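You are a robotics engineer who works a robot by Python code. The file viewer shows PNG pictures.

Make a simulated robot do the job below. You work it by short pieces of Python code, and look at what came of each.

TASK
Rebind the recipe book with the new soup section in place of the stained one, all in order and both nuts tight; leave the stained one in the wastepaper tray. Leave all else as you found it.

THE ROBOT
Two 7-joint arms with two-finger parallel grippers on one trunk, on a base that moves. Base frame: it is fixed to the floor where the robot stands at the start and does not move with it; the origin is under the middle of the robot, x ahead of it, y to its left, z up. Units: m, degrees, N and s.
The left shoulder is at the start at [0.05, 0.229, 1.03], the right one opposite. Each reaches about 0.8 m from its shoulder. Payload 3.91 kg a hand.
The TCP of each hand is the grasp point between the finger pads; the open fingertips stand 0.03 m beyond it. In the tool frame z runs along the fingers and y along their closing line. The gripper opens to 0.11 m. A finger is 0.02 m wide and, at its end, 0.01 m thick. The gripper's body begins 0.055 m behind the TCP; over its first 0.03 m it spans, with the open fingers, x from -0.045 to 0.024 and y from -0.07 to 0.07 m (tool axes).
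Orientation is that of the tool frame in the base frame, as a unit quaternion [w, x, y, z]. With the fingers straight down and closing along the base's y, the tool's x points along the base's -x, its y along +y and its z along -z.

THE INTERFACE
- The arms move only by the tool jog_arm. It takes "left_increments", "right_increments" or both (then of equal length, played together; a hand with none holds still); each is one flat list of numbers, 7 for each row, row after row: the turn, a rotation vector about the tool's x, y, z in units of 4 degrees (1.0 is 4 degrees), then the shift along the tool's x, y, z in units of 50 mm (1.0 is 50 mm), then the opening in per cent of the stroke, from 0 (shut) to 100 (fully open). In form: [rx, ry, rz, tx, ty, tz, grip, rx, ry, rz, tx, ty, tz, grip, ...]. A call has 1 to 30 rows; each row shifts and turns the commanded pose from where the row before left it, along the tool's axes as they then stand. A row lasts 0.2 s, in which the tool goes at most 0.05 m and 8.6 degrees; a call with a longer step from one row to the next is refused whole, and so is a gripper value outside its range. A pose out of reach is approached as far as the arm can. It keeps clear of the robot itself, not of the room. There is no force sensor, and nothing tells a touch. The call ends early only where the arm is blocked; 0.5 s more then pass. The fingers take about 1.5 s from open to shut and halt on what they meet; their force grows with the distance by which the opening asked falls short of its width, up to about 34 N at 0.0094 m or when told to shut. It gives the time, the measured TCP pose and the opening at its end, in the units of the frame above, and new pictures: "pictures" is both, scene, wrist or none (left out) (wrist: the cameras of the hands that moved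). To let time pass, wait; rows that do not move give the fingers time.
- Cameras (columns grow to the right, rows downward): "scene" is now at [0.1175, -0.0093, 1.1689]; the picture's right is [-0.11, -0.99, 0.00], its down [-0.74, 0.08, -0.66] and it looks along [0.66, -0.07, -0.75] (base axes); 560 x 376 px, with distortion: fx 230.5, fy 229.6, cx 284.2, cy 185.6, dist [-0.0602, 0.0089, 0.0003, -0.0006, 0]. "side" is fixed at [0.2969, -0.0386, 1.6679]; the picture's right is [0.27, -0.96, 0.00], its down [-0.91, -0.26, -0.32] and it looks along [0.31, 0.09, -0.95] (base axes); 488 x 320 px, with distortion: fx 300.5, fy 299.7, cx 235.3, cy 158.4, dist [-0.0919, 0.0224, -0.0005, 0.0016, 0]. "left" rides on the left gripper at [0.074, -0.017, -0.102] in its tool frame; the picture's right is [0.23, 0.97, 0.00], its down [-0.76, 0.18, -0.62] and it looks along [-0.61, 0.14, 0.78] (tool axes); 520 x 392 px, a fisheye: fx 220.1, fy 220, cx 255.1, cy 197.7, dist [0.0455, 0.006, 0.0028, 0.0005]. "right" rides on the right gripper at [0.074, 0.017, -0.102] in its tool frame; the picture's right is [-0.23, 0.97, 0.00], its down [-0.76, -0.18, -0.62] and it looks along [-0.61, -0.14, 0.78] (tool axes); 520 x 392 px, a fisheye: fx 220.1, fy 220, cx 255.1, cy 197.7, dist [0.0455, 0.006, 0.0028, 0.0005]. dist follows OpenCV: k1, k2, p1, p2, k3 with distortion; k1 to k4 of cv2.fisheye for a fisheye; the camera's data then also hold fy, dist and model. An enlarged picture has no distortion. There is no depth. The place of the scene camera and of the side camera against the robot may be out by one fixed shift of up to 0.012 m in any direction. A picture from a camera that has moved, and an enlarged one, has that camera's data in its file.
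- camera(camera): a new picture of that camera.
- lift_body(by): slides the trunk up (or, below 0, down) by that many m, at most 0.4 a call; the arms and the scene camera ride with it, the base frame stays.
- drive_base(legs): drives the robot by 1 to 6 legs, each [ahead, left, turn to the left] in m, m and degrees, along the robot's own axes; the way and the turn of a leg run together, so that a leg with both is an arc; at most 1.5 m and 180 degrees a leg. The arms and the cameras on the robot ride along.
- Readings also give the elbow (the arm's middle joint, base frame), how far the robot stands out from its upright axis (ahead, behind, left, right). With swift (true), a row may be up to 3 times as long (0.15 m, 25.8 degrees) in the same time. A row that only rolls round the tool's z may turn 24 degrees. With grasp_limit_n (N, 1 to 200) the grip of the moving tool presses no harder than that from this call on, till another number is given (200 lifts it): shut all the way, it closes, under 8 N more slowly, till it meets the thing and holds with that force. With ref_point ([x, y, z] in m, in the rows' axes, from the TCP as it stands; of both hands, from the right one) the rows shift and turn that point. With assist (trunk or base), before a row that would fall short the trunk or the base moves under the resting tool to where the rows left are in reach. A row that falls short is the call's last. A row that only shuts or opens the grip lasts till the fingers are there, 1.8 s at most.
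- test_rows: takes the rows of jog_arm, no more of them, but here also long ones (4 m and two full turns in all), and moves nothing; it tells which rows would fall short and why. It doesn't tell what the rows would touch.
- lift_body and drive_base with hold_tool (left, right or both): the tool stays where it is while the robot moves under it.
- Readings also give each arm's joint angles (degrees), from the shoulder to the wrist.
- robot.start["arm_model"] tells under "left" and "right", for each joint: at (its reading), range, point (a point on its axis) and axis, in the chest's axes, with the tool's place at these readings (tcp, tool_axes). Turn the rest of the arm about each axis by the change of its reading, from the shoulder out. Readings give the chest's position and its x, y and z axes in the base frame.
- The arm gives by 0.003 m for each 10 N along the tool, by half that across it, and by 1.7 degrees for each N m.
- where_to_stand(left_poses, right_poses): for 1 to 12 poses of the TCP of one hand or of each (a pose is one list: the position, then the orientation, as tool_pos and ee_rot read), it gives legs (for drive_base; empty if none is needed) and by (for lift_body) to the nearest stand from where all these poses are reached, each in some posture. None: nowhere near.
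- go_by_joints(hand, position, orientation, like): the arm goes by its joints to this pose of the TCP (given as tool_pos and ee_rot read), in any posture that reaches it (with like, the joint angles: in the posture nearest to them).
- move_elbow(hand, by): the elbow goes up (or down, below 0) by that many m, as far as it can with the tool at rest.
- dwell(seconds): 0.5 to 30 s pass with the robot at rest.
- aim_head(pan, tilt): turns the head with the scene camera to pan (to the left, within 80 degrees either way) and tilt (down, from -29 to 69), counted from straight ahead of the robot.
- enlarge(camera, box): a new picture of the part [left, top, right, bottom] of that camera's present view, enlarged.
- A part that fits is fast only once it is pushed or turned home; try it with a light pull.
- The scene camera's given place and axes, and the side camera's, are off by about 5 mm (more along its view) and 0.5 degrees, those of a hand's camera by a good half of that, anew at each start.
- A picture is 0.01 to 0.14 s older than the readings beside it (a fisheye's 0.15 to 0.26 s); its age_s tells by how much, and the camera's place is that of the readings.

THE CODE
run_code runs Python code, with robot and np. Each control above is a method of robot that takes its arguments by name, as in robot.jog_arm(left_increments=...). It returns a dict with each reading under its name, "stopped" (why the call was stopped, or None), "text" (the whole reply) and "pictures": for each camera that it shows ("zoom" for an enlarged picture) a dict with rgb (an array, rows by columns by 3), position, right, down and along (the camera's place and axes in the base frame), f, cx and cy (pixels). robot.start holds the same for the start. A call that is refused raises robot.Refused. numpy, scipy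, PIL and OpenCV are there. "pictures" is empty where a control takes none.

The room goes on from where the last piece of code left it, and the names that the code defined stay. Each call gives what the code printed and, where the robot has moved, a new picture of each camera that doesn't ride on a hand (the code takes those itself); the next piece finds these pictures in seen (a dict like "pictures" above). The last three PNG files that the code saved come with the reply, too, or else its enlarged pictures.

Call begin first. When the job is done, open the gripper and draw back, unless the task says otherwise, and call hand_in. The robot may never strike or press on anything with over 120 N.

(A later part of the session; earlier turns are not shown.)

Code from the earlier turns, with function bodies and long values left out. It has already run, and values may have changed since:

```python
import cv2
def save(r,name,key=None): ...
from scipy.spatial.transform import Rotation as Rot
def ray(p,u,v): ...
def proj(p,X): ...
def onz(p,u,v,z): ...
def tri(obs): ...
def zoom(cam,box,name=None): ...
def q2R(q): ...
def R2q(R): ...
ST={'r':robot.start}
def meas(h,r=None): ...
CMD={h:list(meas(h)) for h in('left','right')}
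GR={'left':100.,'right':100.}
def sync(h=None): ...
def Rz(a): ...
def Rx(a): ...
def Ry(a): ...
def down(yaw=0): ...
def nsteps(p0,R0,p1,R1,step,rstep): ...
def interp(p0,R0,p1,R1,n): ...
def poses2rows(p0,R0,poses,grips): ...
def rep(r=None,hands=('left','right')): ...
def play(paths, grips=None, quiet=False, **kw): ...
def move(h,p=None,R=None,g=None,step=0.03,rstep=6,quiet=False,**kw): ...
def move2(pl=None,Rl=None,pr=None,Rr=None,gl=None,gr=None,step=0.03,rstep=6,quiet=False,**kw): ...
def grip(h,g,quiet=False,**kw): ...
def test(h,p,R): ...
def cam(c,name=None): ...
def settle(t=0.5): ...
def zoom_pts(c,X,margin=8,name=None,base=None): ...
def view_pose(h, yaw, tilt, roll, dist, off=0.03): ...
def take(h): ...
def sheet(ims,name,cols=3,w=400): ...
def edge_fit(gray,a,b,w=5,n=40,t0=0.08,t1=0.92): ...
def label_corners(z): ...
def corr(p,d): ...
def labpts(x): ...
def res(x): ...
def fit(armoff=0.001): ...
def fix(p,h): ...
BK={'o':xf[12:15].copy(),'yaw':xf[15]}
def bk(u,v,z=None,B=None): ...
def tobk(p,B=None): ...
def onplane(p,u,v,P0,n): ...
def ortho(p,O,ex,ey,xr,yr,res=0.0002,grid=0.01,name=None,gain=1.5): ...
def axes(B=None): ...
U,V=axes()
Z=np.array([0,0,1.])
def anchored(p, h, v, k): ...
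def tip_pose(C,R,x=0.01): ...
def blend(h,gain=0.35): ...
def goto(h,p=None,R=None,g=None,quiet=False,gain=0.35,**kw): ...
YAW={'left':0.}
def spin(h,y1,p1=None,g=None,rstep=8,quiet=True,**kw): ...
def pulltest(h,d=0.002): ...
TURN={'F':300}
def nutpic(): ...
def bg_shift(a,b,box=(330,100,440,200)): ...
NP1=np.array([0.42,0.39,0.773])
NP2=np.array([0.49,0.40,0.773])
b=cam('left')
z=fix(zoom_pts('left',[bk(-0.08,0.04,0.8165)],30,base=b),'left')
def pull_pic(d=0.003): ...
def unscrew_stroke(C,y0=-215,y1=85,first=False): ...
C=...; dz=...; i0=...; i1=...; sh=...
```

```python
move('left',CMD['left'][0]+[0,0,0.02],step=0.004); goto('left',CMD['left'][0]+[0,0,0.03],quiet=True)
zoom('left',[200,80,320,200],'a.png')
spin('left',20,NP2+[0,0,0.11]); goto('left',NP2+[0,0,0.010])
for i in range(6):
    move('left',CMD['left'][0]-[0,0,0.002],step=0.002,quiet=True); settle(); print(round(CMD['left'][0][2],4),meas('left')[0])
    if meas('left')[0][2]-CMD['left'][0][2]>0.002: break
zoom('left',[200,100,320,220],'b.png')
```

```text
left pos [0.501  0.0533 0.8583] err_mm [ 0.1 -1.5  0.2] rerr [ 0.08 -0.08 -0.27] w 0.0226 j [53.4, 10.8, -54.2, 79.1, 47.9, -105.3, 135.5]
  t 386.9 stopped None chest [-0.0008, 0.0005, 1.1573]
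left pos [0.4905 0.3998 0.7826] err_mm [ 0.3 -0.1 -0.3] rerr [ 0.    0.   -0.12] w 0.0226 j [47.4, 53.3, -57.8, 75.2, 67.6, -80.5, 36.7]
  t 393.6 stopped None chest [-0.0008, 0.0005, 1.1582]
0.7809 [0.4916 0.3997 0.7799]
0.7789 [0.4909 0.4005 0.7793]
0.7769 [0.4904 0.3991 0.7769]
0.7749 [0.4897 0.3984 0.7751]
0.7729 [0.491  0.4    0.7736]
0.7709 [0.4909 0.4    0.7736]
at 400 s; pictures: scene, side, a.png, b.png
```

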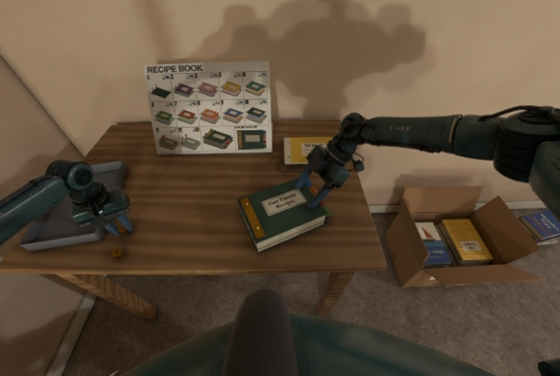

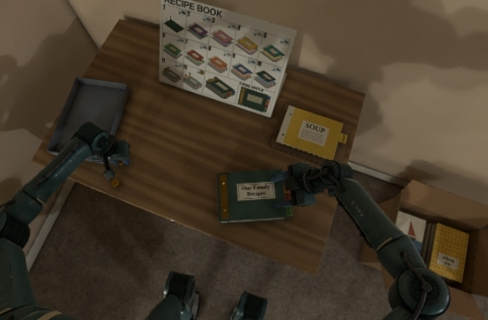

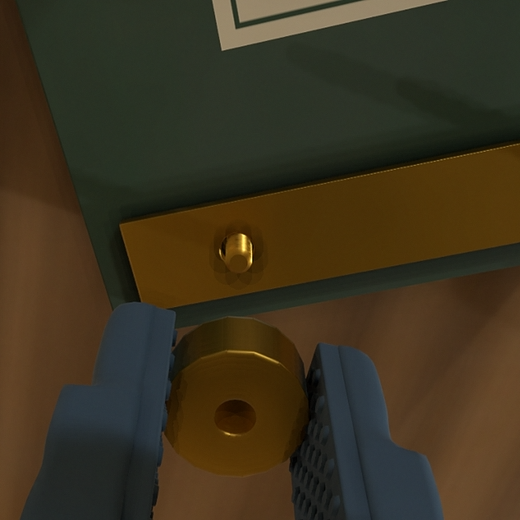

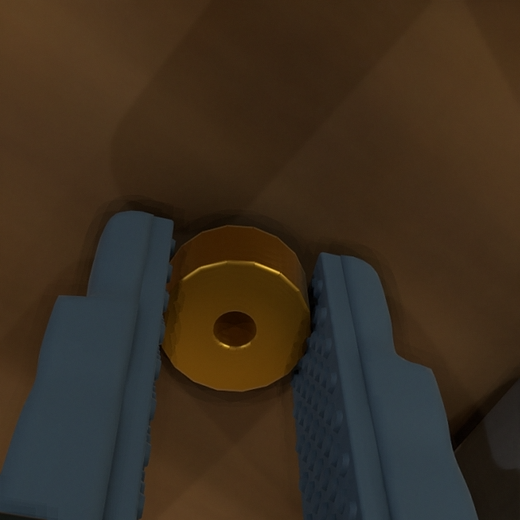

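```python
move('left',CMD['left'][0]+[0,0,0.0025],quiet=True); grip('left',42,quiet=True); settle()
goto('left',NP2+[0,0,0.14],quiet=True)
move('right',CMD['right'][0]+[0,0,0.02],step=0.005,quiet=True); goto('right',CMD['right'][0]+[0,0,0.07],g=100)
def sq_pose(h,B,z,tilt=10,gap=0.0,half=0.070,u=0.0):
    if h=='left': R=down(B['yaw']-180)@Ry(-tilt); C=bk(u,half+gap,z,B)
    else: R=down(B['yaw'])@Ry(-tilt); C=bk(u,-half-gap,z,B)
    return C-R@np.array([-0.01,0,0.03]),R
def pl(p,R): return [*map(float,p),*R2q(R)]
for A in ({'o':np.array([0.48,0.235,0.74]),'yaw':10.},{'o':np.array([0.49,0.225,0.74]),'yaw':0.},{'o':np.array([0.49,0.225,0.74]),'yaw':-10.}):
    L=[pl(*sq_pose('left',B,z,gap=g)) for B in(BK,A) for z,g in((0.745,0.01),(0.84,0))]
    Rr=[pl(*sq_pose('right',B,z,gap=g)) for B in(BK,A) for z,g in((0.745,0.01),(0.84,0))]
    print(A,robot.where_to_stand(left_poses=L,right_poses=Rr)['text'])
```

```text
right pos [ 0.515  -0.1137  0.9119] err_mm [-1.4 -0.2  2.1] rerr [ 0.13 -0.14 -0.24] w 0.1101 j [90.4, 34.4, -106.7, 75.2, -49.0, 64.8, 98.1]
  t 407.2 stopped None chest [0.0001, 0.0003, 1.1518]
{'o': array([0.48 , 0.235, 0.74 ]), 'yaw': 10.0} legs: [[0.075, 0.075, 0.0]]
by: -0.1
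{'o': array([0.49 , 0.225, 0.74 ]), 'yaw': 0.0} legs: [[0.075, 0.15, 0.0], [0.0, 0.0, -15.0]]
by: -0.1
{'o': array([0.49 , 0.225, 0.74 ]), 'yaw': -10.0} legs: [[0.075, 0.15, 0.0], [0.0, 0.0, -15.0]]
by: -0.1
at 407 s; pictures: scene, side
```

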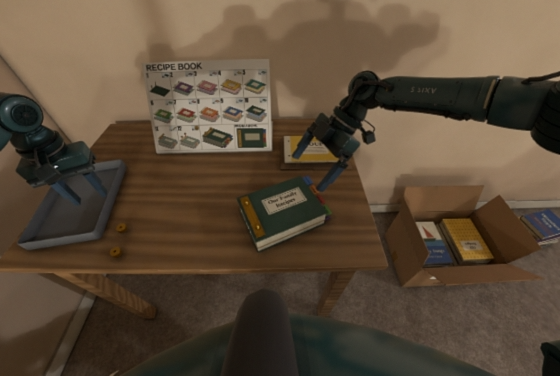

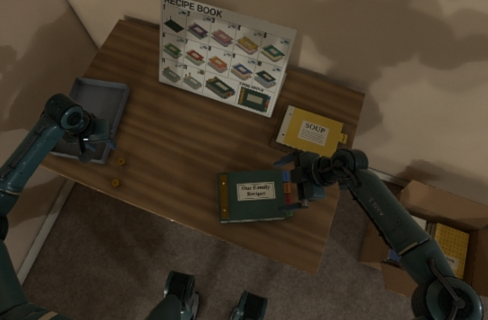

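```python
goto('right',[0.48,-0.20,0.93],down(-251.13),quiet=True); YAW['right']=-251.13
spin('right',BK['yaw'],[0.42,-0.16,0.93]); goto('right')
spin('left',BK['yaw']-180,[0.48,0.22,0.93],g=100); goto('left')
r=robot.drive_base(legs=[[0.08,0.085,0]]); ST['r']=r; print(r['text'])
r=robot.lift_body(by=-0.06); ST['r']=r; settle(1); sync(); rep()
```

```text
right pos [ 0.4204 -0.1604  0.9305] err_mm [ 0.3 -0.3  0.3] rerr [ 0.07  0.01 -0.07] w 0.1101 j [103.9, 41.4, -111.9, 111.3, -84.7, 74.4, -131.5]
  t 418.7 stopped None chest [0.0004, 0.0003, 1.147]
left pos [0.4807 0.2206 0.9292] err_mm [ 0.7  0.6 -0.8] rerr [ 0.09  0.13 -0.11] w 0.1098 j [69.2, 44.2, -66.9, 97.5, 76.3, -100.0, -112.1]
  t 425.4 stopped None chest [-0.0002, 0.0009, 1.149]
clock: 427.1
left_tool_pos: [0.5607, 0.3054, 0.9293]
left_ee_rot: [-0.001, 0.987, 0.163, -0.001]
left_width: 0.1098
left_joint angles: [69.2, 44.2, -66.9, 97.6, 76.4, -100.0, -112.0]
left_elbow: [0.3557, 0.5151, 1.0729]
right_tool_pos: [0.4997, -0.0753, 0.9306]
right_ee_rot: [0.0, -0.163, 0.987, 0.001]
right_width: 0.1101
right_joint angles: [103.7, 41.3, -112.0, 111.4, -85.0, 74.2, -131.3]
right_elbow: [0.3707, -0.3358, 1.1996]
trunk travel left (down, up): [-0.369, 0.134]
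robot x, y, heading: [0.0786, 0.0829, -0.0]
stands out: [0.571, 0.295, 0.503, 0.487]
chest position: [0.0813, 0.0843, 1.1475]
chest axes: [[1.0, 0.0001, -0.0001], [-0.0001, 1.0, -0.0002], [0.0001, 0.0002, 1.0]]
head pan, tilt: [-6.0, 48.5]
left pos [0.5602 0.3035 0.8697] err_mm [0. 0. 0.] rerr [0. 0. 0.] w 0.1098 j [69.5, 44.3, -67.0, 97.7, 76.6, -100.1, -112.0]
right pos [ 0.5005 -0.0758  0.8703] err_mm [0. 0. 0.] rerr [0. 0. 0.] w 0.1101 j [104.1, 41.3, -112.3, 111.5, -84.6, 74.2, -131.3]
  t 429.4 stopped None chest [0.0793, 0.0837, 1.087]
at 429 s; pictures: scene, side
```

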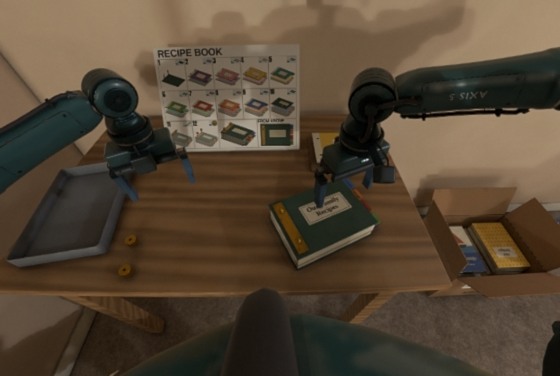

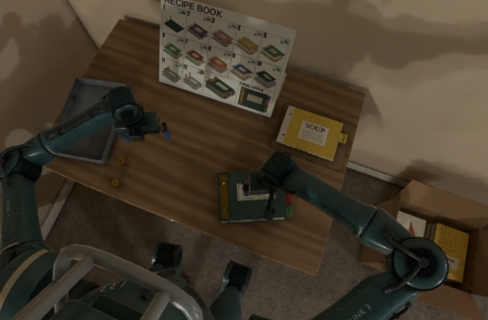

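```python
def both(B,z,gap=0.0,tilt=10,step=0.01,rstep=2,quiet=False,**kw):
    (a,Ra),(b,Rb)=sq_pose('left',B,z,tilt,gap),sq_pose('right',B,z,tilt,gap)
    move2(a,Ra,b,Rb,step=step,rstep=rstep,quiet=True,**kw); settle()
    if not quiet: tips(B)
def tips(B):
    out={}
    for h in('left','right'):
        p,R=meas(h); c=tobk(p+R@[-0.01,0,0.03],B); pc,Rc=CMD[h]; cc=tobk(pc+Rc@[-0.01,0,0.03],B); out[h]=c
        e=np.degrees(Rot.from_matrix(R@Rc.T).as_rotvec()); Ub,Vb=axes(B)
        print(h,'tip uvz',np.round(c*1000,1),'err',np.round((c-cc)*1000,1),'rerr uvz',np.round([e@Ub,e@Vb,e[2]],2),'w',ST['r'][h+'_width'],'j',ST['r'][h+'_joint angles'])
    print('  span',round((out['left'][1]-out['right'][1])*1000,1),'chest',ST['r']['chest position'],'t',ST['r']['clock'])
A={'o':np.array([0.49,0.225,0.74]),'yaw':BK['yaw']}
goto('right',*sq_pose('right',A,0.84)[:0],p=sq_pose('right',BK,0.84,gap=0.01)[0],R=sq_pose('right',BK,0.84)[1])
p,R=sq_pose('left',BK,0.84,gap=0.01); print(test('left',p,R))
goto('left',p,R); tips(BK)
p,R=sq_pose('right',A,0.84,gap=0.0); print(test('right',p,R))
```

```text
right pos [ 0.4002 -0.0656  0.8678] err_mm [ 0.9 -0.8 -0. ] rerr [-0.02 -0.   -0.15] w 0.1101 j [105.1, 48.2, -113.6, 139.4, -102.7, 71.4, -106.3]
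  t 432.1 stopped None chest [0.0793, 0.0837, 1.087]
every row is in reach
left pos [ 0.579  -0.0024  0.8686] err_mm [-0.2  0.9  0.8] rerr [-0.06 -0.13 -0.03] w 0.1098 j [76.6, -9.2, -71.1, 50.3, 76.0, -99.5, -103.9]
  t 436.2 stopped None chest [0.0801, 0.0837, 1.09]
left tip uvz [ -0.9  80.1 840.8] err [-0.9  0.1  0.8] rerr uvz [ 0.1  -0.1  -0.03] w 0.1098 j [76.6, -9.2, -71.1, 50.3, 76.0, -99.5, -103.9]
right tip uvz [  0.  -80.5 839.4] err [ 0.  -0.5 -0.6] rerr uvz [-0.   -0.02 -0.15] w 0.1101 j [104.6, 48.1, -114.0, 139.3, -103.5, 71.2, -106.1]
  span 160.7 chest [0.0801, 0.0837, 1.09] t 436.2
right hand would fall short: row 7 (row 7: the arm would meet the other arm; short by 0.027 m and 0.0 degrees; the last pose is in reach with the trunk moved by 0.1 m; with assist the robot looks for a place from which the rows are in reach)
at 436 s; pictures: scene, side
```

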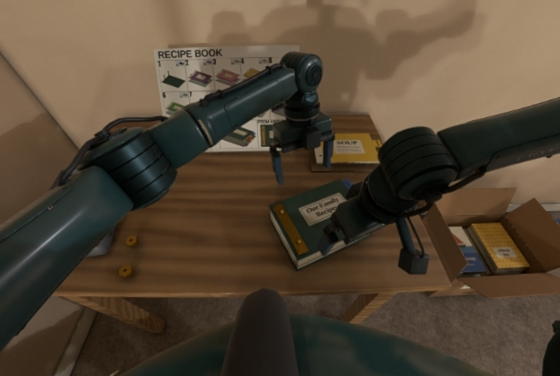

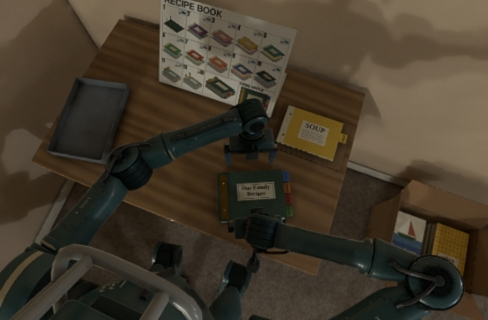

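```python
def test2(B,z,gap=0,tilt=10):
    args={}
    for h in('left','right'):
        p,R=sq_pose(h,B,z,tilt,gap); rows=poses2rows(*CMD[h],interp(*CMD[h],p,R,20),[GR[h]]*20); args[h+'_increments']=[x for r in rows for x in r]
    return robot.test_rows(**args)['text']
print(test2(BK,0.757,0.01))
both(BK,0.835,0.0)
t=test2(A,0.835); print(t)
if 'fall short' not in t:
    for f in (0.25,0.5,0.75,1):
        Bm={'o':BK['o']*(1-f)+A['o']*f,'yaw':BK['yaw']}; both(Bm,0.835,step=0.006)
    print(test2(A,0.745,0.01))
```

```text
every row is in reach
left tip uvz [ -1.   69.5 834.8] err [-1.  -0.5 -0.2] rerr uvz [ 0.1  -0.1  -0.03] w 0.1098 j [75.4, -8.4, -71.3, 53.5, 75.7, -99.4, -101.8]
right tip uvz [  0.4 -70.5 836.4] err [ 0.4 -0.5  1.4] rerr uvz [ 0.11 -0.04 -0.16] w 0.1101 j [103.7, 47.0, -114.0, 137.2, -103.7, 70.6, -106.9]
  span 140.0 chest [0.0802, 0.0837, 1.09] t 437.6
every row is in reach
left tip uvz [ -1.3  69.5 834.9] err [-1.3 -0.5 -0.1] rerr uvz [ 0.12  0.   -0.15] w 0.1098 j [73.4, 3.7, -70.6, 67.1, 77.2, -101.4, -100.7]
right tip uvz [ -1.7 -69.9 836.7] err [-1.7  0.1  1.7] rerr uvz [ 0.11 -0.04 -0.16] w 0.1101 j [102.3, 32.0, -110.7, 131.8, -102.0, 71.0, -97.2]
  span 139.5 chest [0.0801, 0.0837, 1.0903] t 440.8
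left tip uvz [ -1.6  69.8 835.2] err [-1.6 -0.2  0.2] rerr uvz [ 0.12  0.   -0.15] w 0.1098 j [71.5, 14.5, -68.8, 76.5, 78.3, -103.2, -102.5]
right tip uvz [ -1.5 -70.4 835.6] err [-1.5 -0.4  0.6] rerr uvz [ 0.11 -0.04 -0.16] w 0.1101 j [100.1, 18.5, -107.0, 124.0, -100.1, 72.7, -91.6]
  span 140.2 chest [0.0801, 0.0837, 1.0903] t 443.8
left tip uvz [ -1.5  69.2 834.3] err [-1.5 -0.8 -0.7] rerr uvz [ 0.12  0.   -0.15] w 0.1098 j [69.8, 24.2, -66.9, 82.5, 79.3, -104.1, -106.5]
right tip uvz [ -0.5 -70.  836.7] err [-0.5  0.   1.7] rerr uvz [ 0.11 -0.04 -0.16] w 0.1101 j [98.4, 6.5, -104.4, 113.9, -98.0, 74.2, -89.8]
  span 139.2 chest [0.0801, 0.0837, 1.0903] t 446.9
left tip uvz [ -2.2  70.9 832.4] err [-2.2  0.9 -2.6] rerr uvz [ 0.12  0.   -0.15] w 0.1098 j [68.4, 33.2, -65.0, 85.5, 80.2, -104.5, -112.6]
right tip uvz [ -0.7 -70.2 837.5] err [-0.7 -0.2  2.5] rerr uvz [ 0.11 -0.04 -0.16] w 0.1101 j [96.9, -5.1, -102.4, 101.7, -96.0, 75.6, -90.7]
  span 141.1 chest [0.0802, 0.0837, 1.0903] t 450.0
every row is in reach
at 450 s; pictures: scene, side
```

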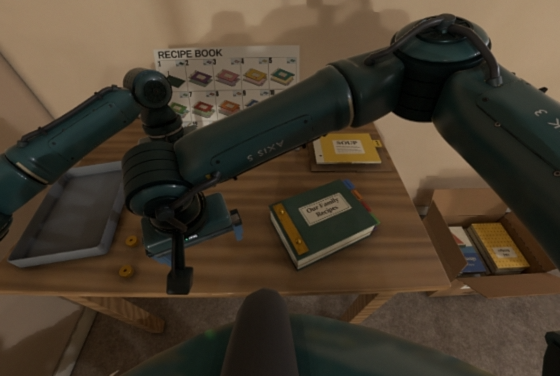

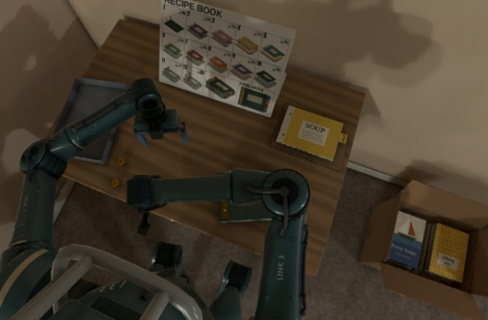

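```python
def refine(hands=('left','right'),n=8,quiet=False):
    base={h:(CMD[h][0].copy(),CMD[h][1].copy()) for h in hands}; E={h:[] for h in hands}
    for i in range(n):
        s=1 if i%2==0 else -1; d=np.array([[0.002,0,0.002],[0,0.002,0.002]][(i//2)%2])*s; dR=Rot.from_rotvec(np.radians([0.5,0.5,0.5])*s).as_matrix()
        play({h:[(base[h][0]+d,dR@base[h][1])] for h in hands},quiet=True); settle()
        for h in hands:
            p,R=meas(h); E[h].append(np.r_[p-CMD[h][0],Rot.from_matrix(R@CMD[h][1].T).as_rotvec()])
    for h in hands:
        e=np.mean(E[h],0)
        if not quiet: print(h,'offset mm',np.round(e[:3]*1000,2),'deg',np.round(np.degrees(e[3:]),2),'sd',np.round(np.std(E[h],0)[:3]*1000,2),np.round(np.degrees(np.std(E[h],0)[3:]),2))
        CMD[h]=[CMD[h][0]+e[:3],Rot.from_rotvec(e[3:]).as_matrix()@CMD[h][1]]
    play({h:[base[h]] for h in hands},quiet=True); settle()
refine()
both(A,0.7475)
refine()
for z in (0.7455,0.7435,0.7415): both(A,z)
```

```text
left offset mm [-0.59  2.47 -1.2 ] deg [-0.13 -0.09 -0.07] sd [0.72 0.46 0.59] [0.08 0.08 0.04]
right offset mm [-0.54  1.63  1.42] deg [ 0.01 -0.23 -0.06] sd [0.53 0.52 0.75] [0.12 0.14 0.07]
left tip uvz [ -0.5  69.9 746.7] err [-0.5 -0.1 -0.8] rerr uvz [ 0.12  0.01 -0.04] w 0.1098 j [62.9, 32.2, -71.3, 80.8, 76.0, -93.9, -116.0]
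right tip uvz [ -1.1 -70.2 747. ] err [-1.1 -0.2 -0.5] rerr uvz [ 0.03  0.21 -0.13] w 0.1101 j [88.9, -7.6, -112.5, 97.4, -105.0, 67.7, -88.5]
  span 140.1 chest [0.0806, 0.0843, 1.0898] t 463.0
left offset mm [-0.47  0.13 -0.1 ] deg [-0.05  0.19 -0.06] sd [0.53 0.54 0.59] [0.09 0.19 0.08]
right offset mm [-0.33 -0.27  0.04] deg [-0.1   0.1   0.11] sd [0.41 0.52 0.69] [0.19 0.06 0.25]
left tip uvz [  0.1  69.9 746.4] err [ 0.1 -0.1  0.9] rerr uvz [ 0.1  -0.11 -0.14] w 0.1098 j [62.5, 32.2, -71.1, 81.0, 75.6, -93.8, -115.9]
right tip uvz [ -1.4 -70.4 745.8] err [-1.4 -0.4  0.3] rerr uvz [-0.08  0.22 -0.13] w 0.1101 j [88.7, -7.7, -112.7, 97.1, -105.2, 67.5, -88.7]
  span 140.4 chest [0.0806, 0.0843, 1.0898] t 475.0
left tip uvz [  0.2  68.9 743.6] err [ 0.2 -1.1  0.1] rerr uvz [ 0.1  -0.11 -0.14] w 0.1098 j [62.4, 32.1, -71.2, 80.8, 75.5, -93.7, -116.0]
right tip uvz [  0.  -70.6 743.5] err [ 0.  -0.6 -0. ] rerr uvz [-0.08  0.22 -0.13] w 0.1101 j [88.5, -7.7, -112.9, 97.0, -105.4, 67.4, -88.7]
  span 139.6 chest [0.0806, 0.0843, 1.0898] t 475.9
left tip uvz [  0.2  69.  743.3] err [ 0.2 -1.   1.8] rerr uvz [ 0.23 -0.02 -0.15] w 0.1098 j [62.4, 32.0, -71.2, 80.7, 75.4, -93.7, -116.0]
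right tip uvz [  0.  -70.6 743.3] err [ 0.  -0.6  1.8] rerr uvz [ 0.11 -0.04 -0.16] w 0.1101 j [88.4, -7.9, -113.0, 96.8, -105.4, 67.4, -88.7]
  span 139.6 chest [0.0802, 0.0841, 1.0899] t 476.8
at 477 s; pictures: scene, side
```

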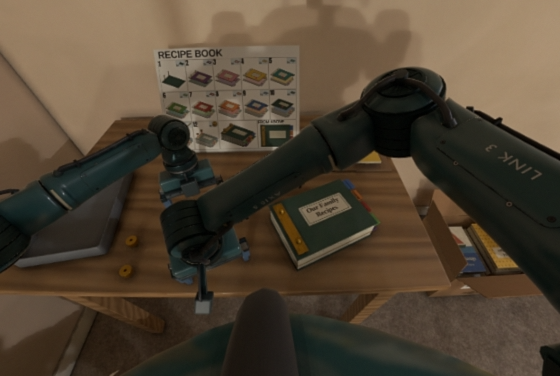

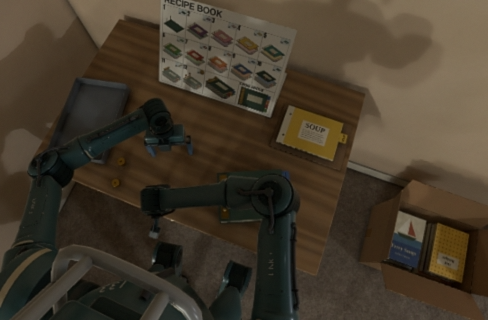

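```python
both(A,0.835,quiet=True); both(BK,0.835,gap=0.010,step=0.015,quiet=True)
refine()
bl=cam('left'); br=cam('right')
sheet([bl['rgb'],br['rgb']],'a.png',2,520)
zl=fix(zoom_pts('left',[bk(-0.1,0.075,0.7955),bk(0.1,0.075,0.7955),bk(0,0.0,0.7955)],5,base=bl),'left')
zr=fix(zoom_pts('right',[bk(-0.1,-0.075,0.7955),bk(0.1,-0.075,0.7955),bk(0,0.0,0.7955)],5,base=br),'right')
ortho(zl,bk(0,0,0.7955),U,V,(-0.11,0.125),(-0.01,0.085),0.0002,name='b.png')
ortho(zr,bk(0,0,0.7955),U,V,(-0.11,0.125),(-0.085,0.01),0.0002,name='c.png')
tips(BK)
```

```text
left offset mm [-1.01 -0.12 -0.36] deg [-0.02 -0.15 -0.06] sd [0.81 0.63 0.71] [0.04 0.08 0.04]
right offset mm [-1.01  0.21 -0.82] deg [ 0.12  0.1  -0.09] sd [0.65 0.55 0.59] [0.09 0.07 0.04]
left tip uvz [  1.1  79.4 835.3] err [ 1.1 -0.6  0.3] rerr uvz [ 0.21 -0.13 -0.14] w 0.1098 j [76.9, -9.3, -72.8, 49.6, 77.2, -98.3, -104.2]
right tip uvz [  0.7 -80.4 835.6] err [ 0.7 -0.4  0.6] rerr uvz [ 0.11 -0.06  0.07] w 0.1101 j [104.7, 48.0, -115.3, 139.3, -104.6, 70.2, -106.0]
  span 159.8 chest [0.0802, 0.0842, 1.0901] t 494.2
at 494 s; pictures: scene, side, a.png, b.png, c.png
```

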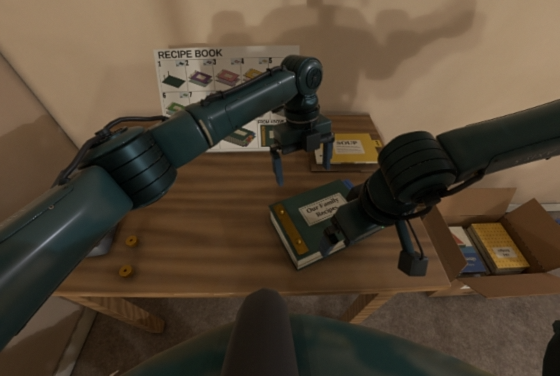

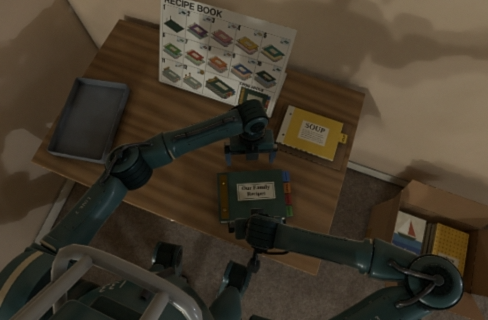

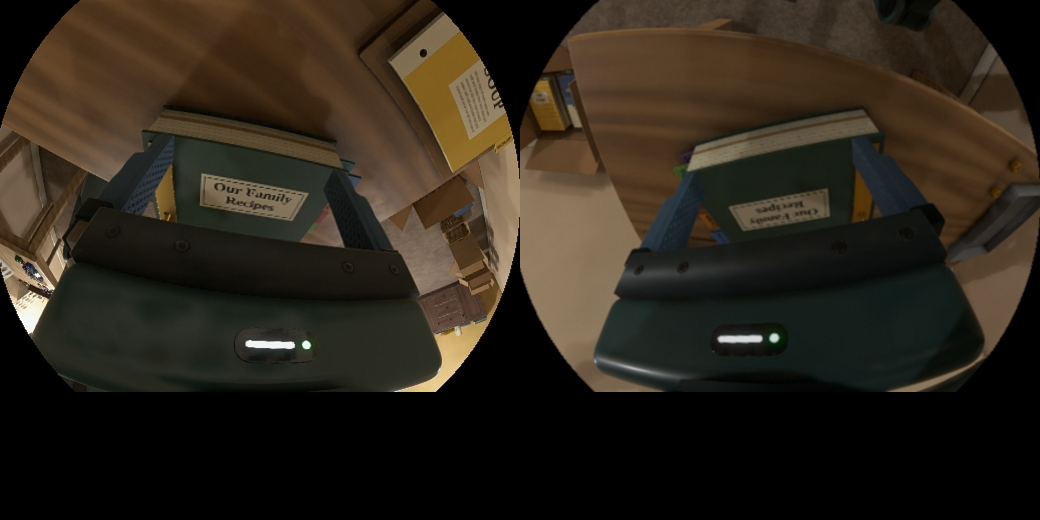

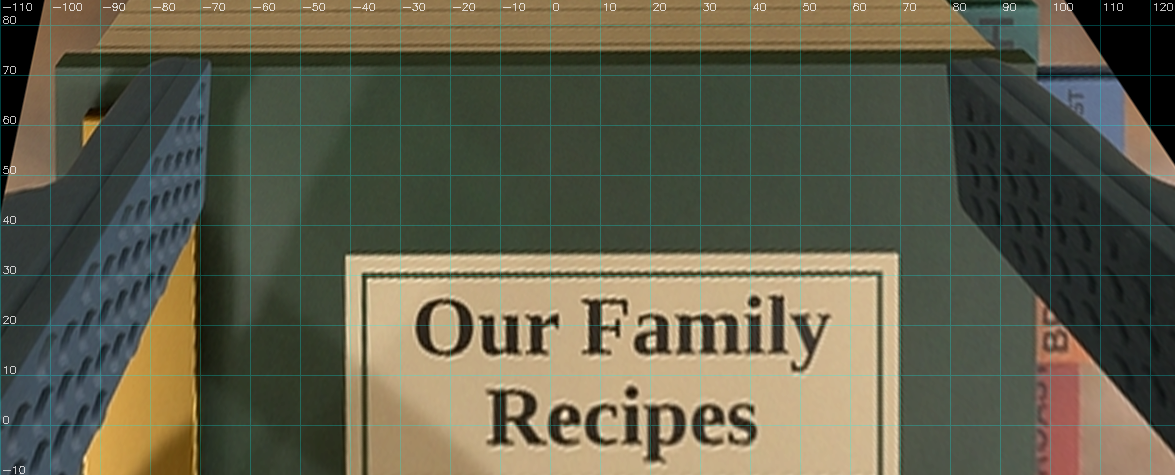

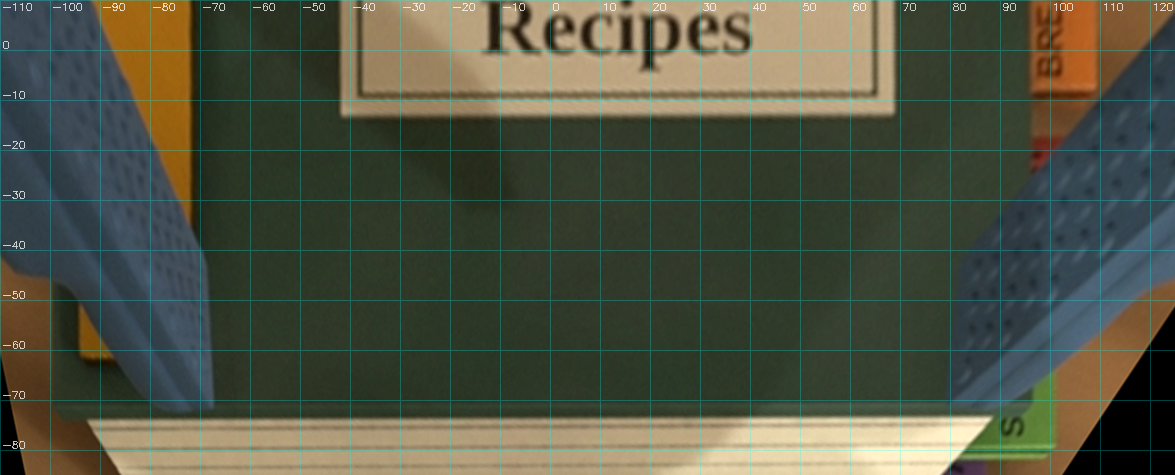

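```python
BK['o']=bk(-0.0014,0.0004)
both(BK,0.7590,gap=0.008,quiet=True); refine(n=6)
both(BK,0.7590,gap=0.002)
for g in (0.0005,-0.001): both(BK,0.7590,gap=g)
def finger_pics(B,z,name,zr=(0.738,0.80)):
    ims=[]
    for h,s in(('left',1),('right',-1)):
        b=cam(h); Ub,Vb=axes(B); row=[]
        for u in(-0.06,0.06):
            q=fix(zoom_pts(h,[bk(u-0.025,s*0.07,z-0.015,B),bk(u+0.025,s*0.07,z+0.015,B),bk(u-0.025,s*0.07,z+0.015,B),bk(u+0.025,s*0.07,z-0.015,B)],6,base=b),h)
            row.append(q['rgb'])
        ims+=row
    sheet([np.clip(i*1.4,0,255).astype(np.uint8) for i in ims],name,2,480)
finger_pics(BK,0.759,'a.png')
```

```text
left offset mm [0.79 0.03 0.06] deg [ 0.06  0.18 -0.05] sd [0.44 0.51 0.49] [0.06 0.07 0.07]
right offset mm [-0.74 -0.24 -0.24] deg [ 0.05 -0.07  0.08] sd [0.3  0.77 0.9 ] [0.1  0.08 0.06]
left tip uvz [ -1.6  71.8 759.8] err [-1.6 -0.2  0.8] rerr uvz [ 0.34 -0.03 -0.04] w 0.1098 j [69.4, -9.4, -75.3, 48.4, 72.3, -91.9, -105.8]
right tip uvz [  0.4 -73.5 758.3] err [ 0.4 -1.5 -0.7] rerr uvz [0.01 0.07 0.08] w 0.1101 j [93.3, 44.0, -120.8, 133.0, -119.2, 65.3, -102.7]
  span 145.3 chest [0.0814, 0.0845, 1.0896] t 506.3
left tip uvz [ -1.3  69.8 758.7] err [-1.3 -0.7 -0.3] rerr uvz [ 0.34 -0.03 -0.04] w 0.1098 j [69.3, -9.5, -75.3, 48.6, 72.3, -91.9, -105.5]
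right tip uvz [  0.1 -71.3 758. ] err [ 0.1 -0.8 -1. ] rerr uvz [0.01 0.07 0.08] w 0.1101 j [93.2, 43.8, -120.6, 132.7, -119.0, 65.2, -103.0]
  span 141.1 chest [0.0814, 0.0845, 1.0896] t 507.4
left tip uvz [  0.   70.5 759.2] err [0.  1.5 0.2] rerr uvz [ 0.44 -0.14  0.2 ] w 0.1098 j [69.2, -9.4, -75.3, 48.9, 72.2, -91.9, -105.1]
right tip uvz [  0.4 -71.1 757.9] err [ 0.4 -2.1 -1.1] rerr uvz [-0.12 -0.03  0.18] w 0.1101 j [93.3, 43.8, -120.6, 132.5, -118.7, 65.2, -103.2]
  span 141.6 chest [0.0814, 0.0845, 1.0896] t 508.4
at 508 s; pictures: scene, side, a.png
```

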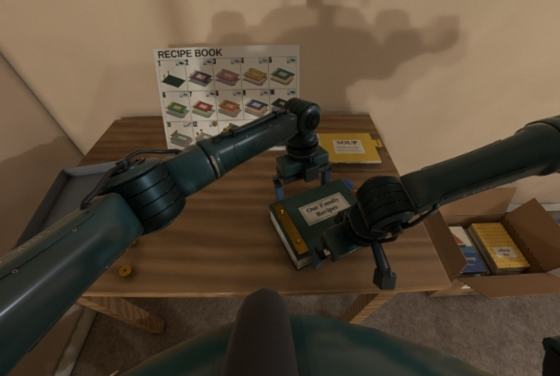

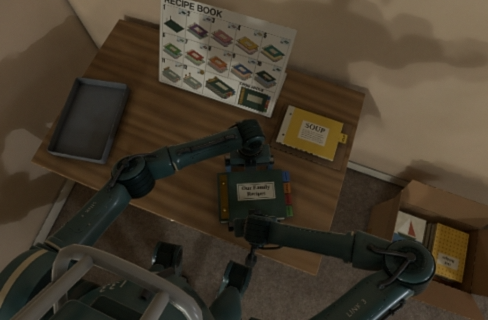

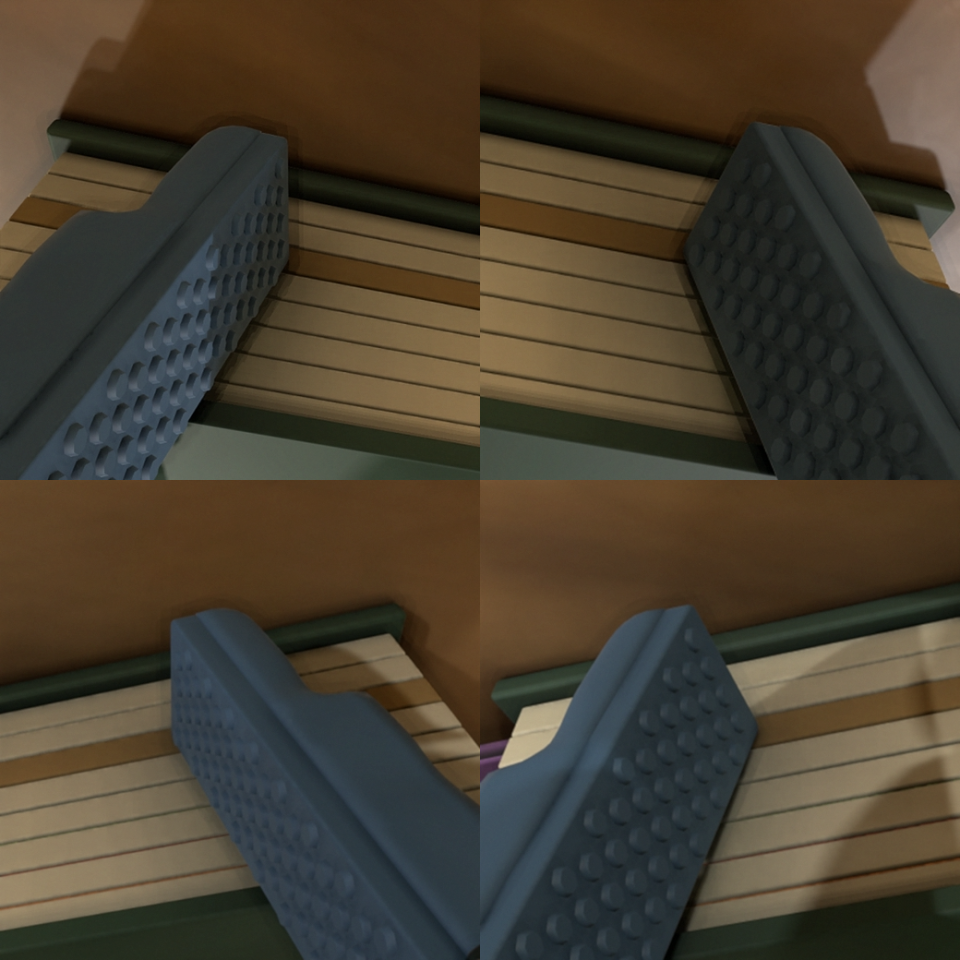

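```python
both(BK,0.7590,gap=-0.0035,step=0.001)
both(BK,0.7650,gap=-0.0035,step=0.001)
finger_pics(BK,0.765,'a.png')
```

```text
left tip uvz [ -1.5  69.  759.4] err [-1.5  2.5  0.4] rerr uvz [ 0.57 -0.04  0.19] w 0.1098 j [69.2, -9.3, -75.4, 49.1, 72.0, -92.1, -104.9]
right tip uvz [  0.8 -69.8 758.1] err [ 0.8 -3.3 -0.9] rerr uvz [-0.57  0.03  0.3 ] w 0.1101 j [93.3, 43.5, -120.5, 132.1, -117.8, 65.2, -103.6]
  span 138.9 chest [0.0813, 0.0845, 1.0896] t 509.8
left tip uvz [ -1.6  70.5 765.3] err [-1.6  4.   0.3] rerr uvz [0.72 0.16 0.17] w 0.1098 j [69.6, -9.0, -75.1, 50.1, 72.1, -92.7, -104.3]
right tip uvz [  0.2 -69.1 763.9] err [ 0.2 -2.6 -1.1] rerr uvz [-0.69  0.05  0.31] w 0.1101 j [94.1, 43.9, -120.1, 132.5, -116.7, 65.6, -104.1]
  span 139.6 chest [0.0814, 0.0845, 1.0896] t 512.0
at 512 s; pictures: scene, side, a.png
```

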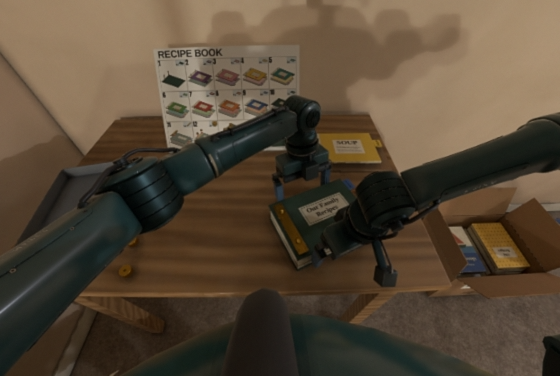

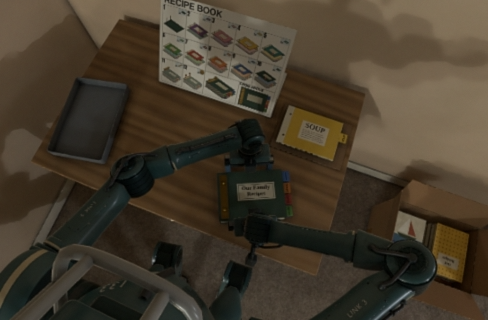

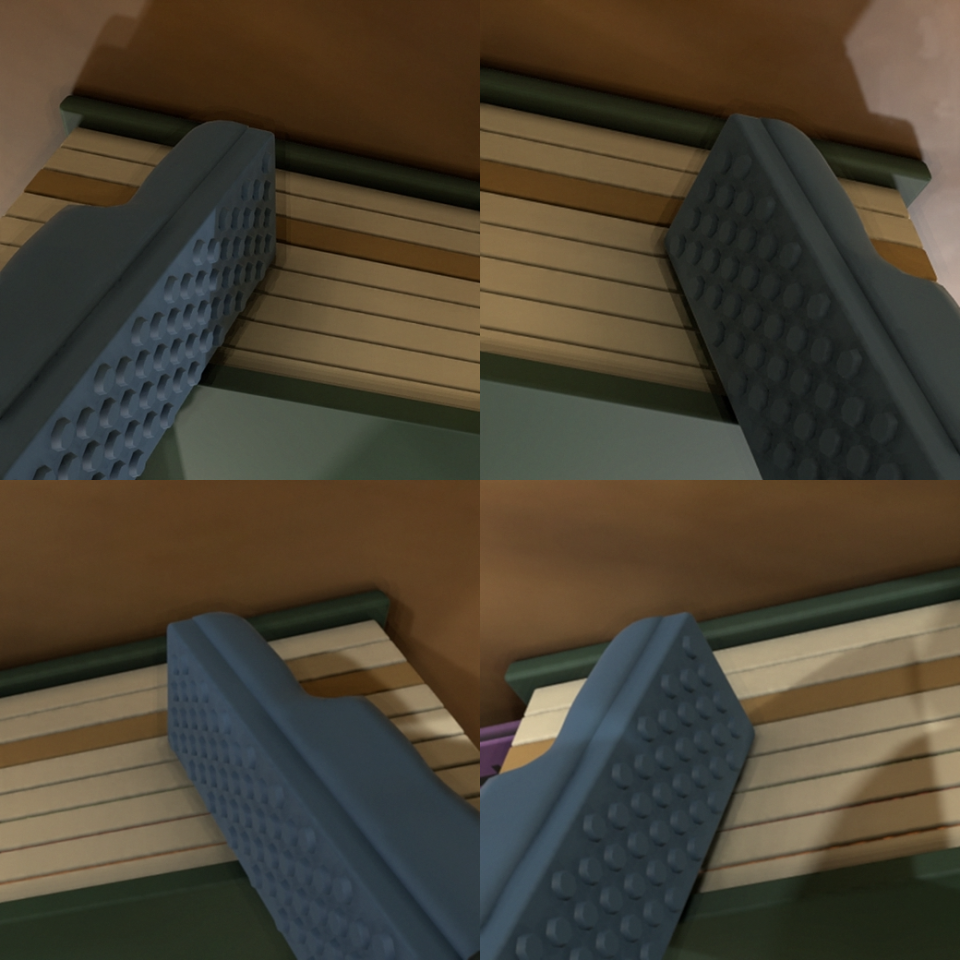

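```python
BOX={'left':[200,130,280,230],'right':[240,130,320,230]}
def layerpic(h): return zoom(h,BOX[h])
def layer_profile(q,h,B,zc):
    # brightness profile over height on the squeezed face, in the frame of the reference picture
    Ub,Vb=axes(B); s=1 if h=='left' else -1
    im=ortho(q,bk(0,s*0.07,0,B),Ub,Z,(-0.012,0.012),(zc-0.022,zc+0.018),0.0001,grid=0).astype(np.float32)
    return im.mean(1)
class Slip:
    def __init__(s,B,zc):
        s.B,s.zc=B,zc; s.ref={h:fix(layerpic(h),h) for h in BOX}; s.p0={h:layer_profile(s.ref[h],h,B,zc) for h in BOX}
    def now(s,rng=(60,340)):
        out={}
        for h in BOX:
            q=dict(s.ref[h]); q['rgb']=layerpic(h)['rgb']; p=layer_profile(q,h,s.B,s.zc); a,b=rng
            m=cv2.matchTemplate(np.ascontiguousarray(p[:,None,:]),np.ascontiguousarray(s.p0[h][a:b,None,:]),cv2.TM_CCOEFF_NORMED)[:,0]
            out[h]=(round((int(m.argmax())-a)*0.1,1),round(float(m.max()),2))
        return out
sl=Slip(BK,0.765)
sheet([sl.ref[h]['rgb'] for h in BOX],'a.png',2,520)
for z in (0.7645,0.764,0.7635,0.763,0.7625,0.762,0.761,0.760):
    both(BK,z,gap=-0.0035,quiet=True)
    print(z,[round(meas(h)[0][2]-CMD[h][0][2],4) for h in BOX],sl.now())
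```

```text
0.7645 [np.float64(0.0011), np.float64(-0.0004)] {'left': (0.0, 1.0), 'right': (0.0, 1.0)}
0.764 [np.float64(0.0016), np.float64(-0.0006)] {'left': (0.0, 1.0), 'right': (-0.5, 1.0)}
0.7635 [np.float64(0.0011), np.float64(-0.0014)] {'left': (-0.7, 1.0), 'right': (-0.9, 1.0)}
0.763 [np.float64(0.0002), np.float64(-0.0013)] {'left': (-1.6, 1.0), 'right': (-1.4, 1.0)}
0.7625 [np.float64(0.0007), np.float64(-0.0007)] {'left': (-1.7, 0.99), 'right': (-1.8, 1.0)}
0.762 [np.float64(0.0007), np.float64(-0.0003)] {'left': (-2.4, 1.0), 'right': (-1.9, 1.0)}
0.761 [np.float64(0.0016), np.float64(-0.0005)] {'left': (-2.8, 0.96), 'right': (-3.1, 0.99)}
0.76 [np.float64(0.0025), np.float64(-0.0015)] {'left': (-2.8, 0.92), 'right': (-3.7, 0.99)}
at 520 s; pictures: scene, side, a.png
```

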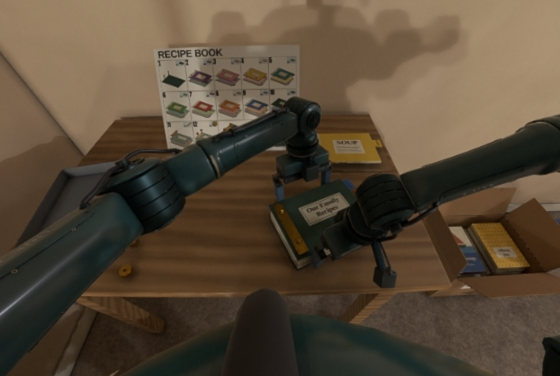

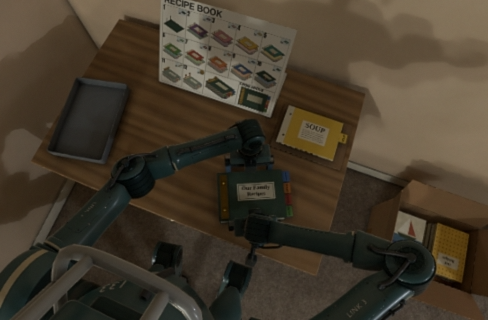

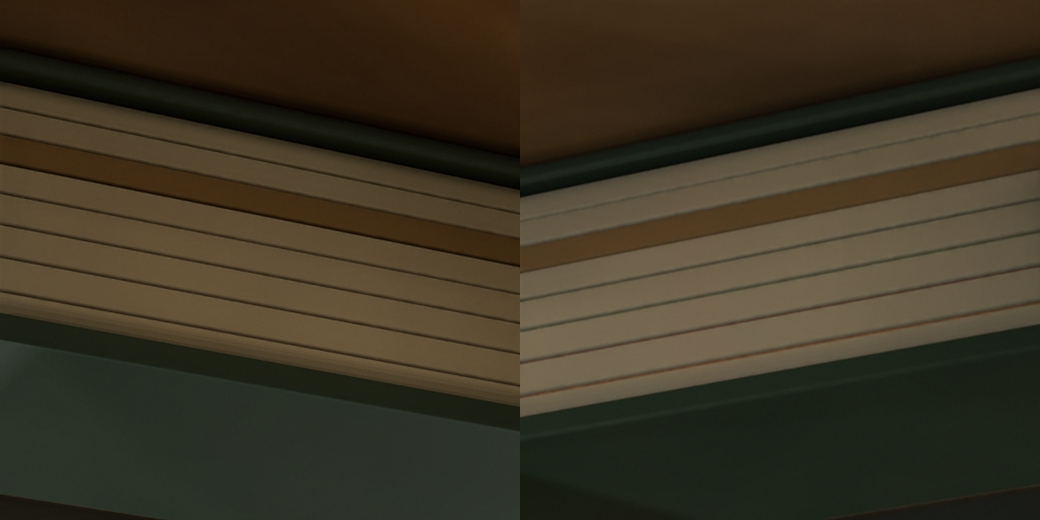

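```python
settle(3); print('after wait',sl.now())
both(BK,0.761,gap=0.002,step=0.002,quiet=True); both(BK,0.7585,gap=0.002,quiet=True)
both(BK,0.7585,gap=-0.001,step=0.001,quiet=True)
both(BK,0.7585,gap=-0.0065,step=0.001)
sl=Slip(BK,0.76)
for z in (0.758,0.7575,0.757,0.7575,0.758,0.7585,0.759,0.7595,0.760):
    both(BK,z,gap=-0.0065,quiet=True)
    print(z,[float(round(meas(h)[0][2]-CMD[h][0][2],4)) for h in BOX],sl.now((100,380)))
tips(BK)
finger_pics(BK,0.759,'a.png')
```

```text
after wait {'left': (-2.9, 0.9), 'right': (-3.7, 0.98)}
left tip uvz [ -0.5  68.9 758.4] err [-0.5  5.4 -0.1] rerr uvz [1.17 0.09 0.18] w 0.1098 j [69.0, -9.1, -75.3, 49.8, 71.3, -92.1, -104.4]
right tip uvz [  0.8 -69.4 755.4] err [ 0.8 -5.9 -3.1] rerr uvz [-1.15  0.02  0.3 ] w 0.1101 j [92.9, 43.4, -120.3, 131.5, -117.2, 65.2, -104.3]
  span 138.3 chest [0.0814, 0.0845, 1.0896] t 528.5
0.758 [0.0004, -0.0023] {'left': (-0.2, 1.0), 'right': (0.0, 1.0)}
0.7575 [0.0006, -0.0019] {'left': (-0.5, 1.0), 'right': (0.1, 1.0)}
0.757 [0.0008, -0.0014] {'left': (-1.8, 1.0), 'right': (0.1, 1.0)}
0.7575 [0.0007, -0.0019] {'left': (-1.5, 1.0), 'right': (0.1, 1.0)}
0.758 [0.0003, -0.0023] {'left': (-1.4, 1.0), 'right': (0.1, 1.0)}
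0.7585 [0.0003, -0.0021] {'left': (-1.1, 1.0), 'right': (0.6, 1.0)}
0.759 [-0.0, -0.0026] {'left': (-0.9, 1.0), 'right': (0.6, 1.0)}
0.7595 [0.0012, -0.0027] {'left': (0.5, 1.0), 'right': (0.9, 1.0)}
0.76 [0.0007, -0.0032] {'left': (0.5, 1.0), 'right': (1.0, 1.0)}
left tip uvz [ -2.1  70.6 760.4] err [-2.1  7.1  0.4] rerr uvz [1.19 0.21 0.28] w 0.1098 j [69.0, -9.0, -75.2, 50.0, 71.3, -92.2, -104.3]
right tip uvz [ -0.1 -70.4 756.5] err [-0.1 -6.9 -3.5] rerr uvz [-1.15  0.02  0.3 ] w 0.1101 j [93.1, 43.3, -120.2, 131.5, -116.9, 65.4, -104.4]
  span 141.0 chest [0.0814, 0.0844, 1.0896] t 536.6
at 537 s; pictures: scene, side, a.png
```

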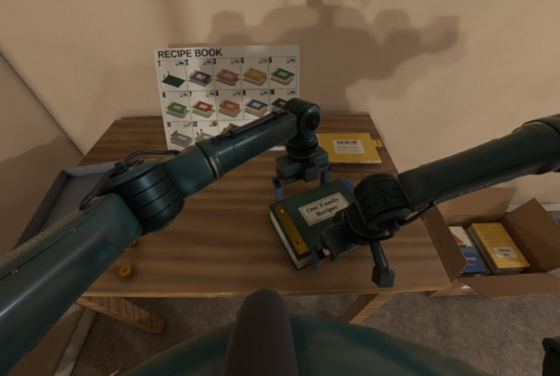

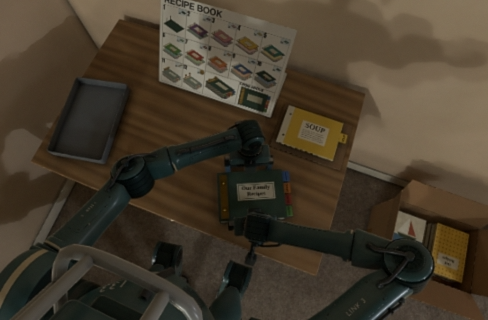

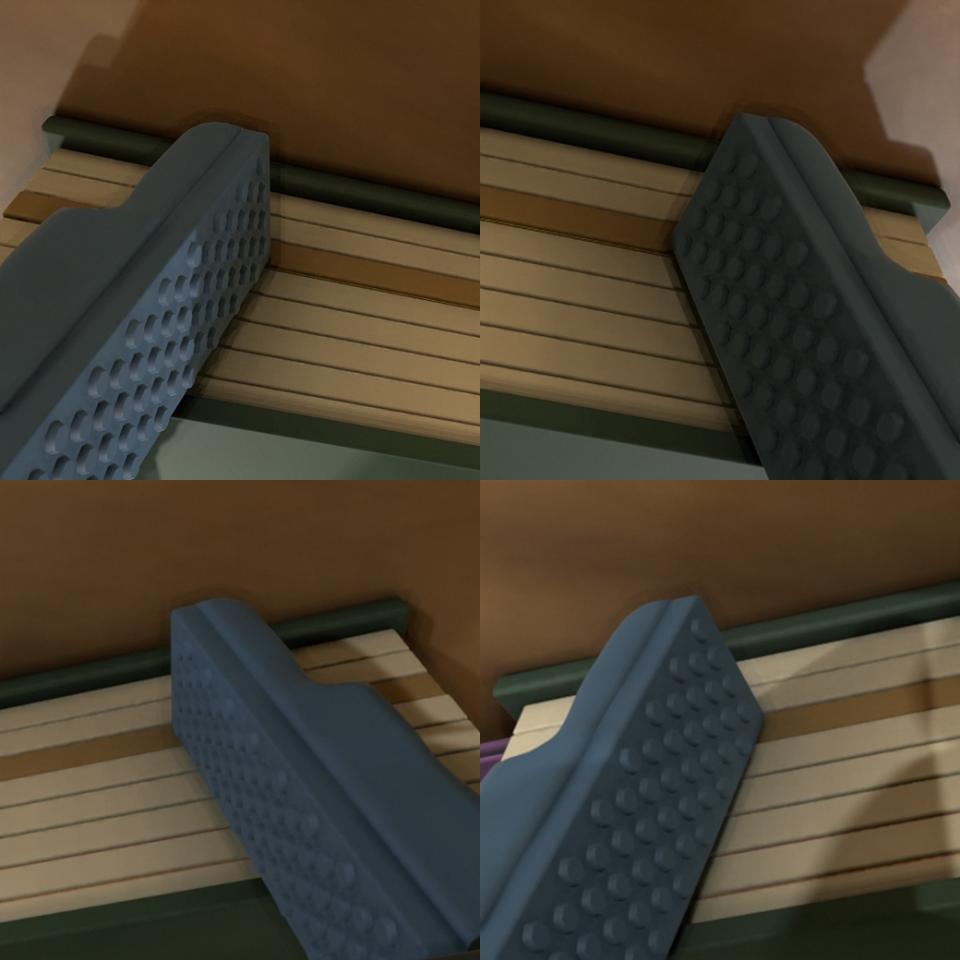

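```python
both(BK,0.7585,gap=-0.0065,quiet=True)
both(BK,0.7585,gap=0.008,step=0.0015,quiet=True)
both(BK,0.86,gap=0.01,quiet=True)
goto('right',[0.45,-0.25,0.93],down(BK['yaw']),quiet=True); YAW['right']=BK['yaw']
goto('left',[0.55,0.20,0.90],down(-180)@Ry(-45),quiet=True)
b=fix(cam('left','a.png'),'left')
ortho(b,[0,0.085,0],[1,0,0],[0,0,1],(-0.2,0.5),(0.3,1.2),0.00125,grid=0.05,name='b.png')
rep()
```

```text
left pos [0.5493 0.1988 0.9005] err_mm [-0.7 -1.2  0.5] rerr [ 0.04 -0.08  0.11] w 0.1098 j [89.6, 13.4, -102.2, 51.9, 125.9, -115.3, -138.0]
right pos [ 0.4509 -0.2517  0.9278] err_mm [ 0.9 -1.7 -2.2] rerr [-0.02  0.11 -0.  ] w 0.1101 j [116.6, 75.7, -114.0, 120.3, -83.4, 88.5, -155.9]
  t 551.1 stopped None chest [0.0811, 0.0846, 1.0894]
at 551 s; pictures: scene, side, a.png, b.png
```

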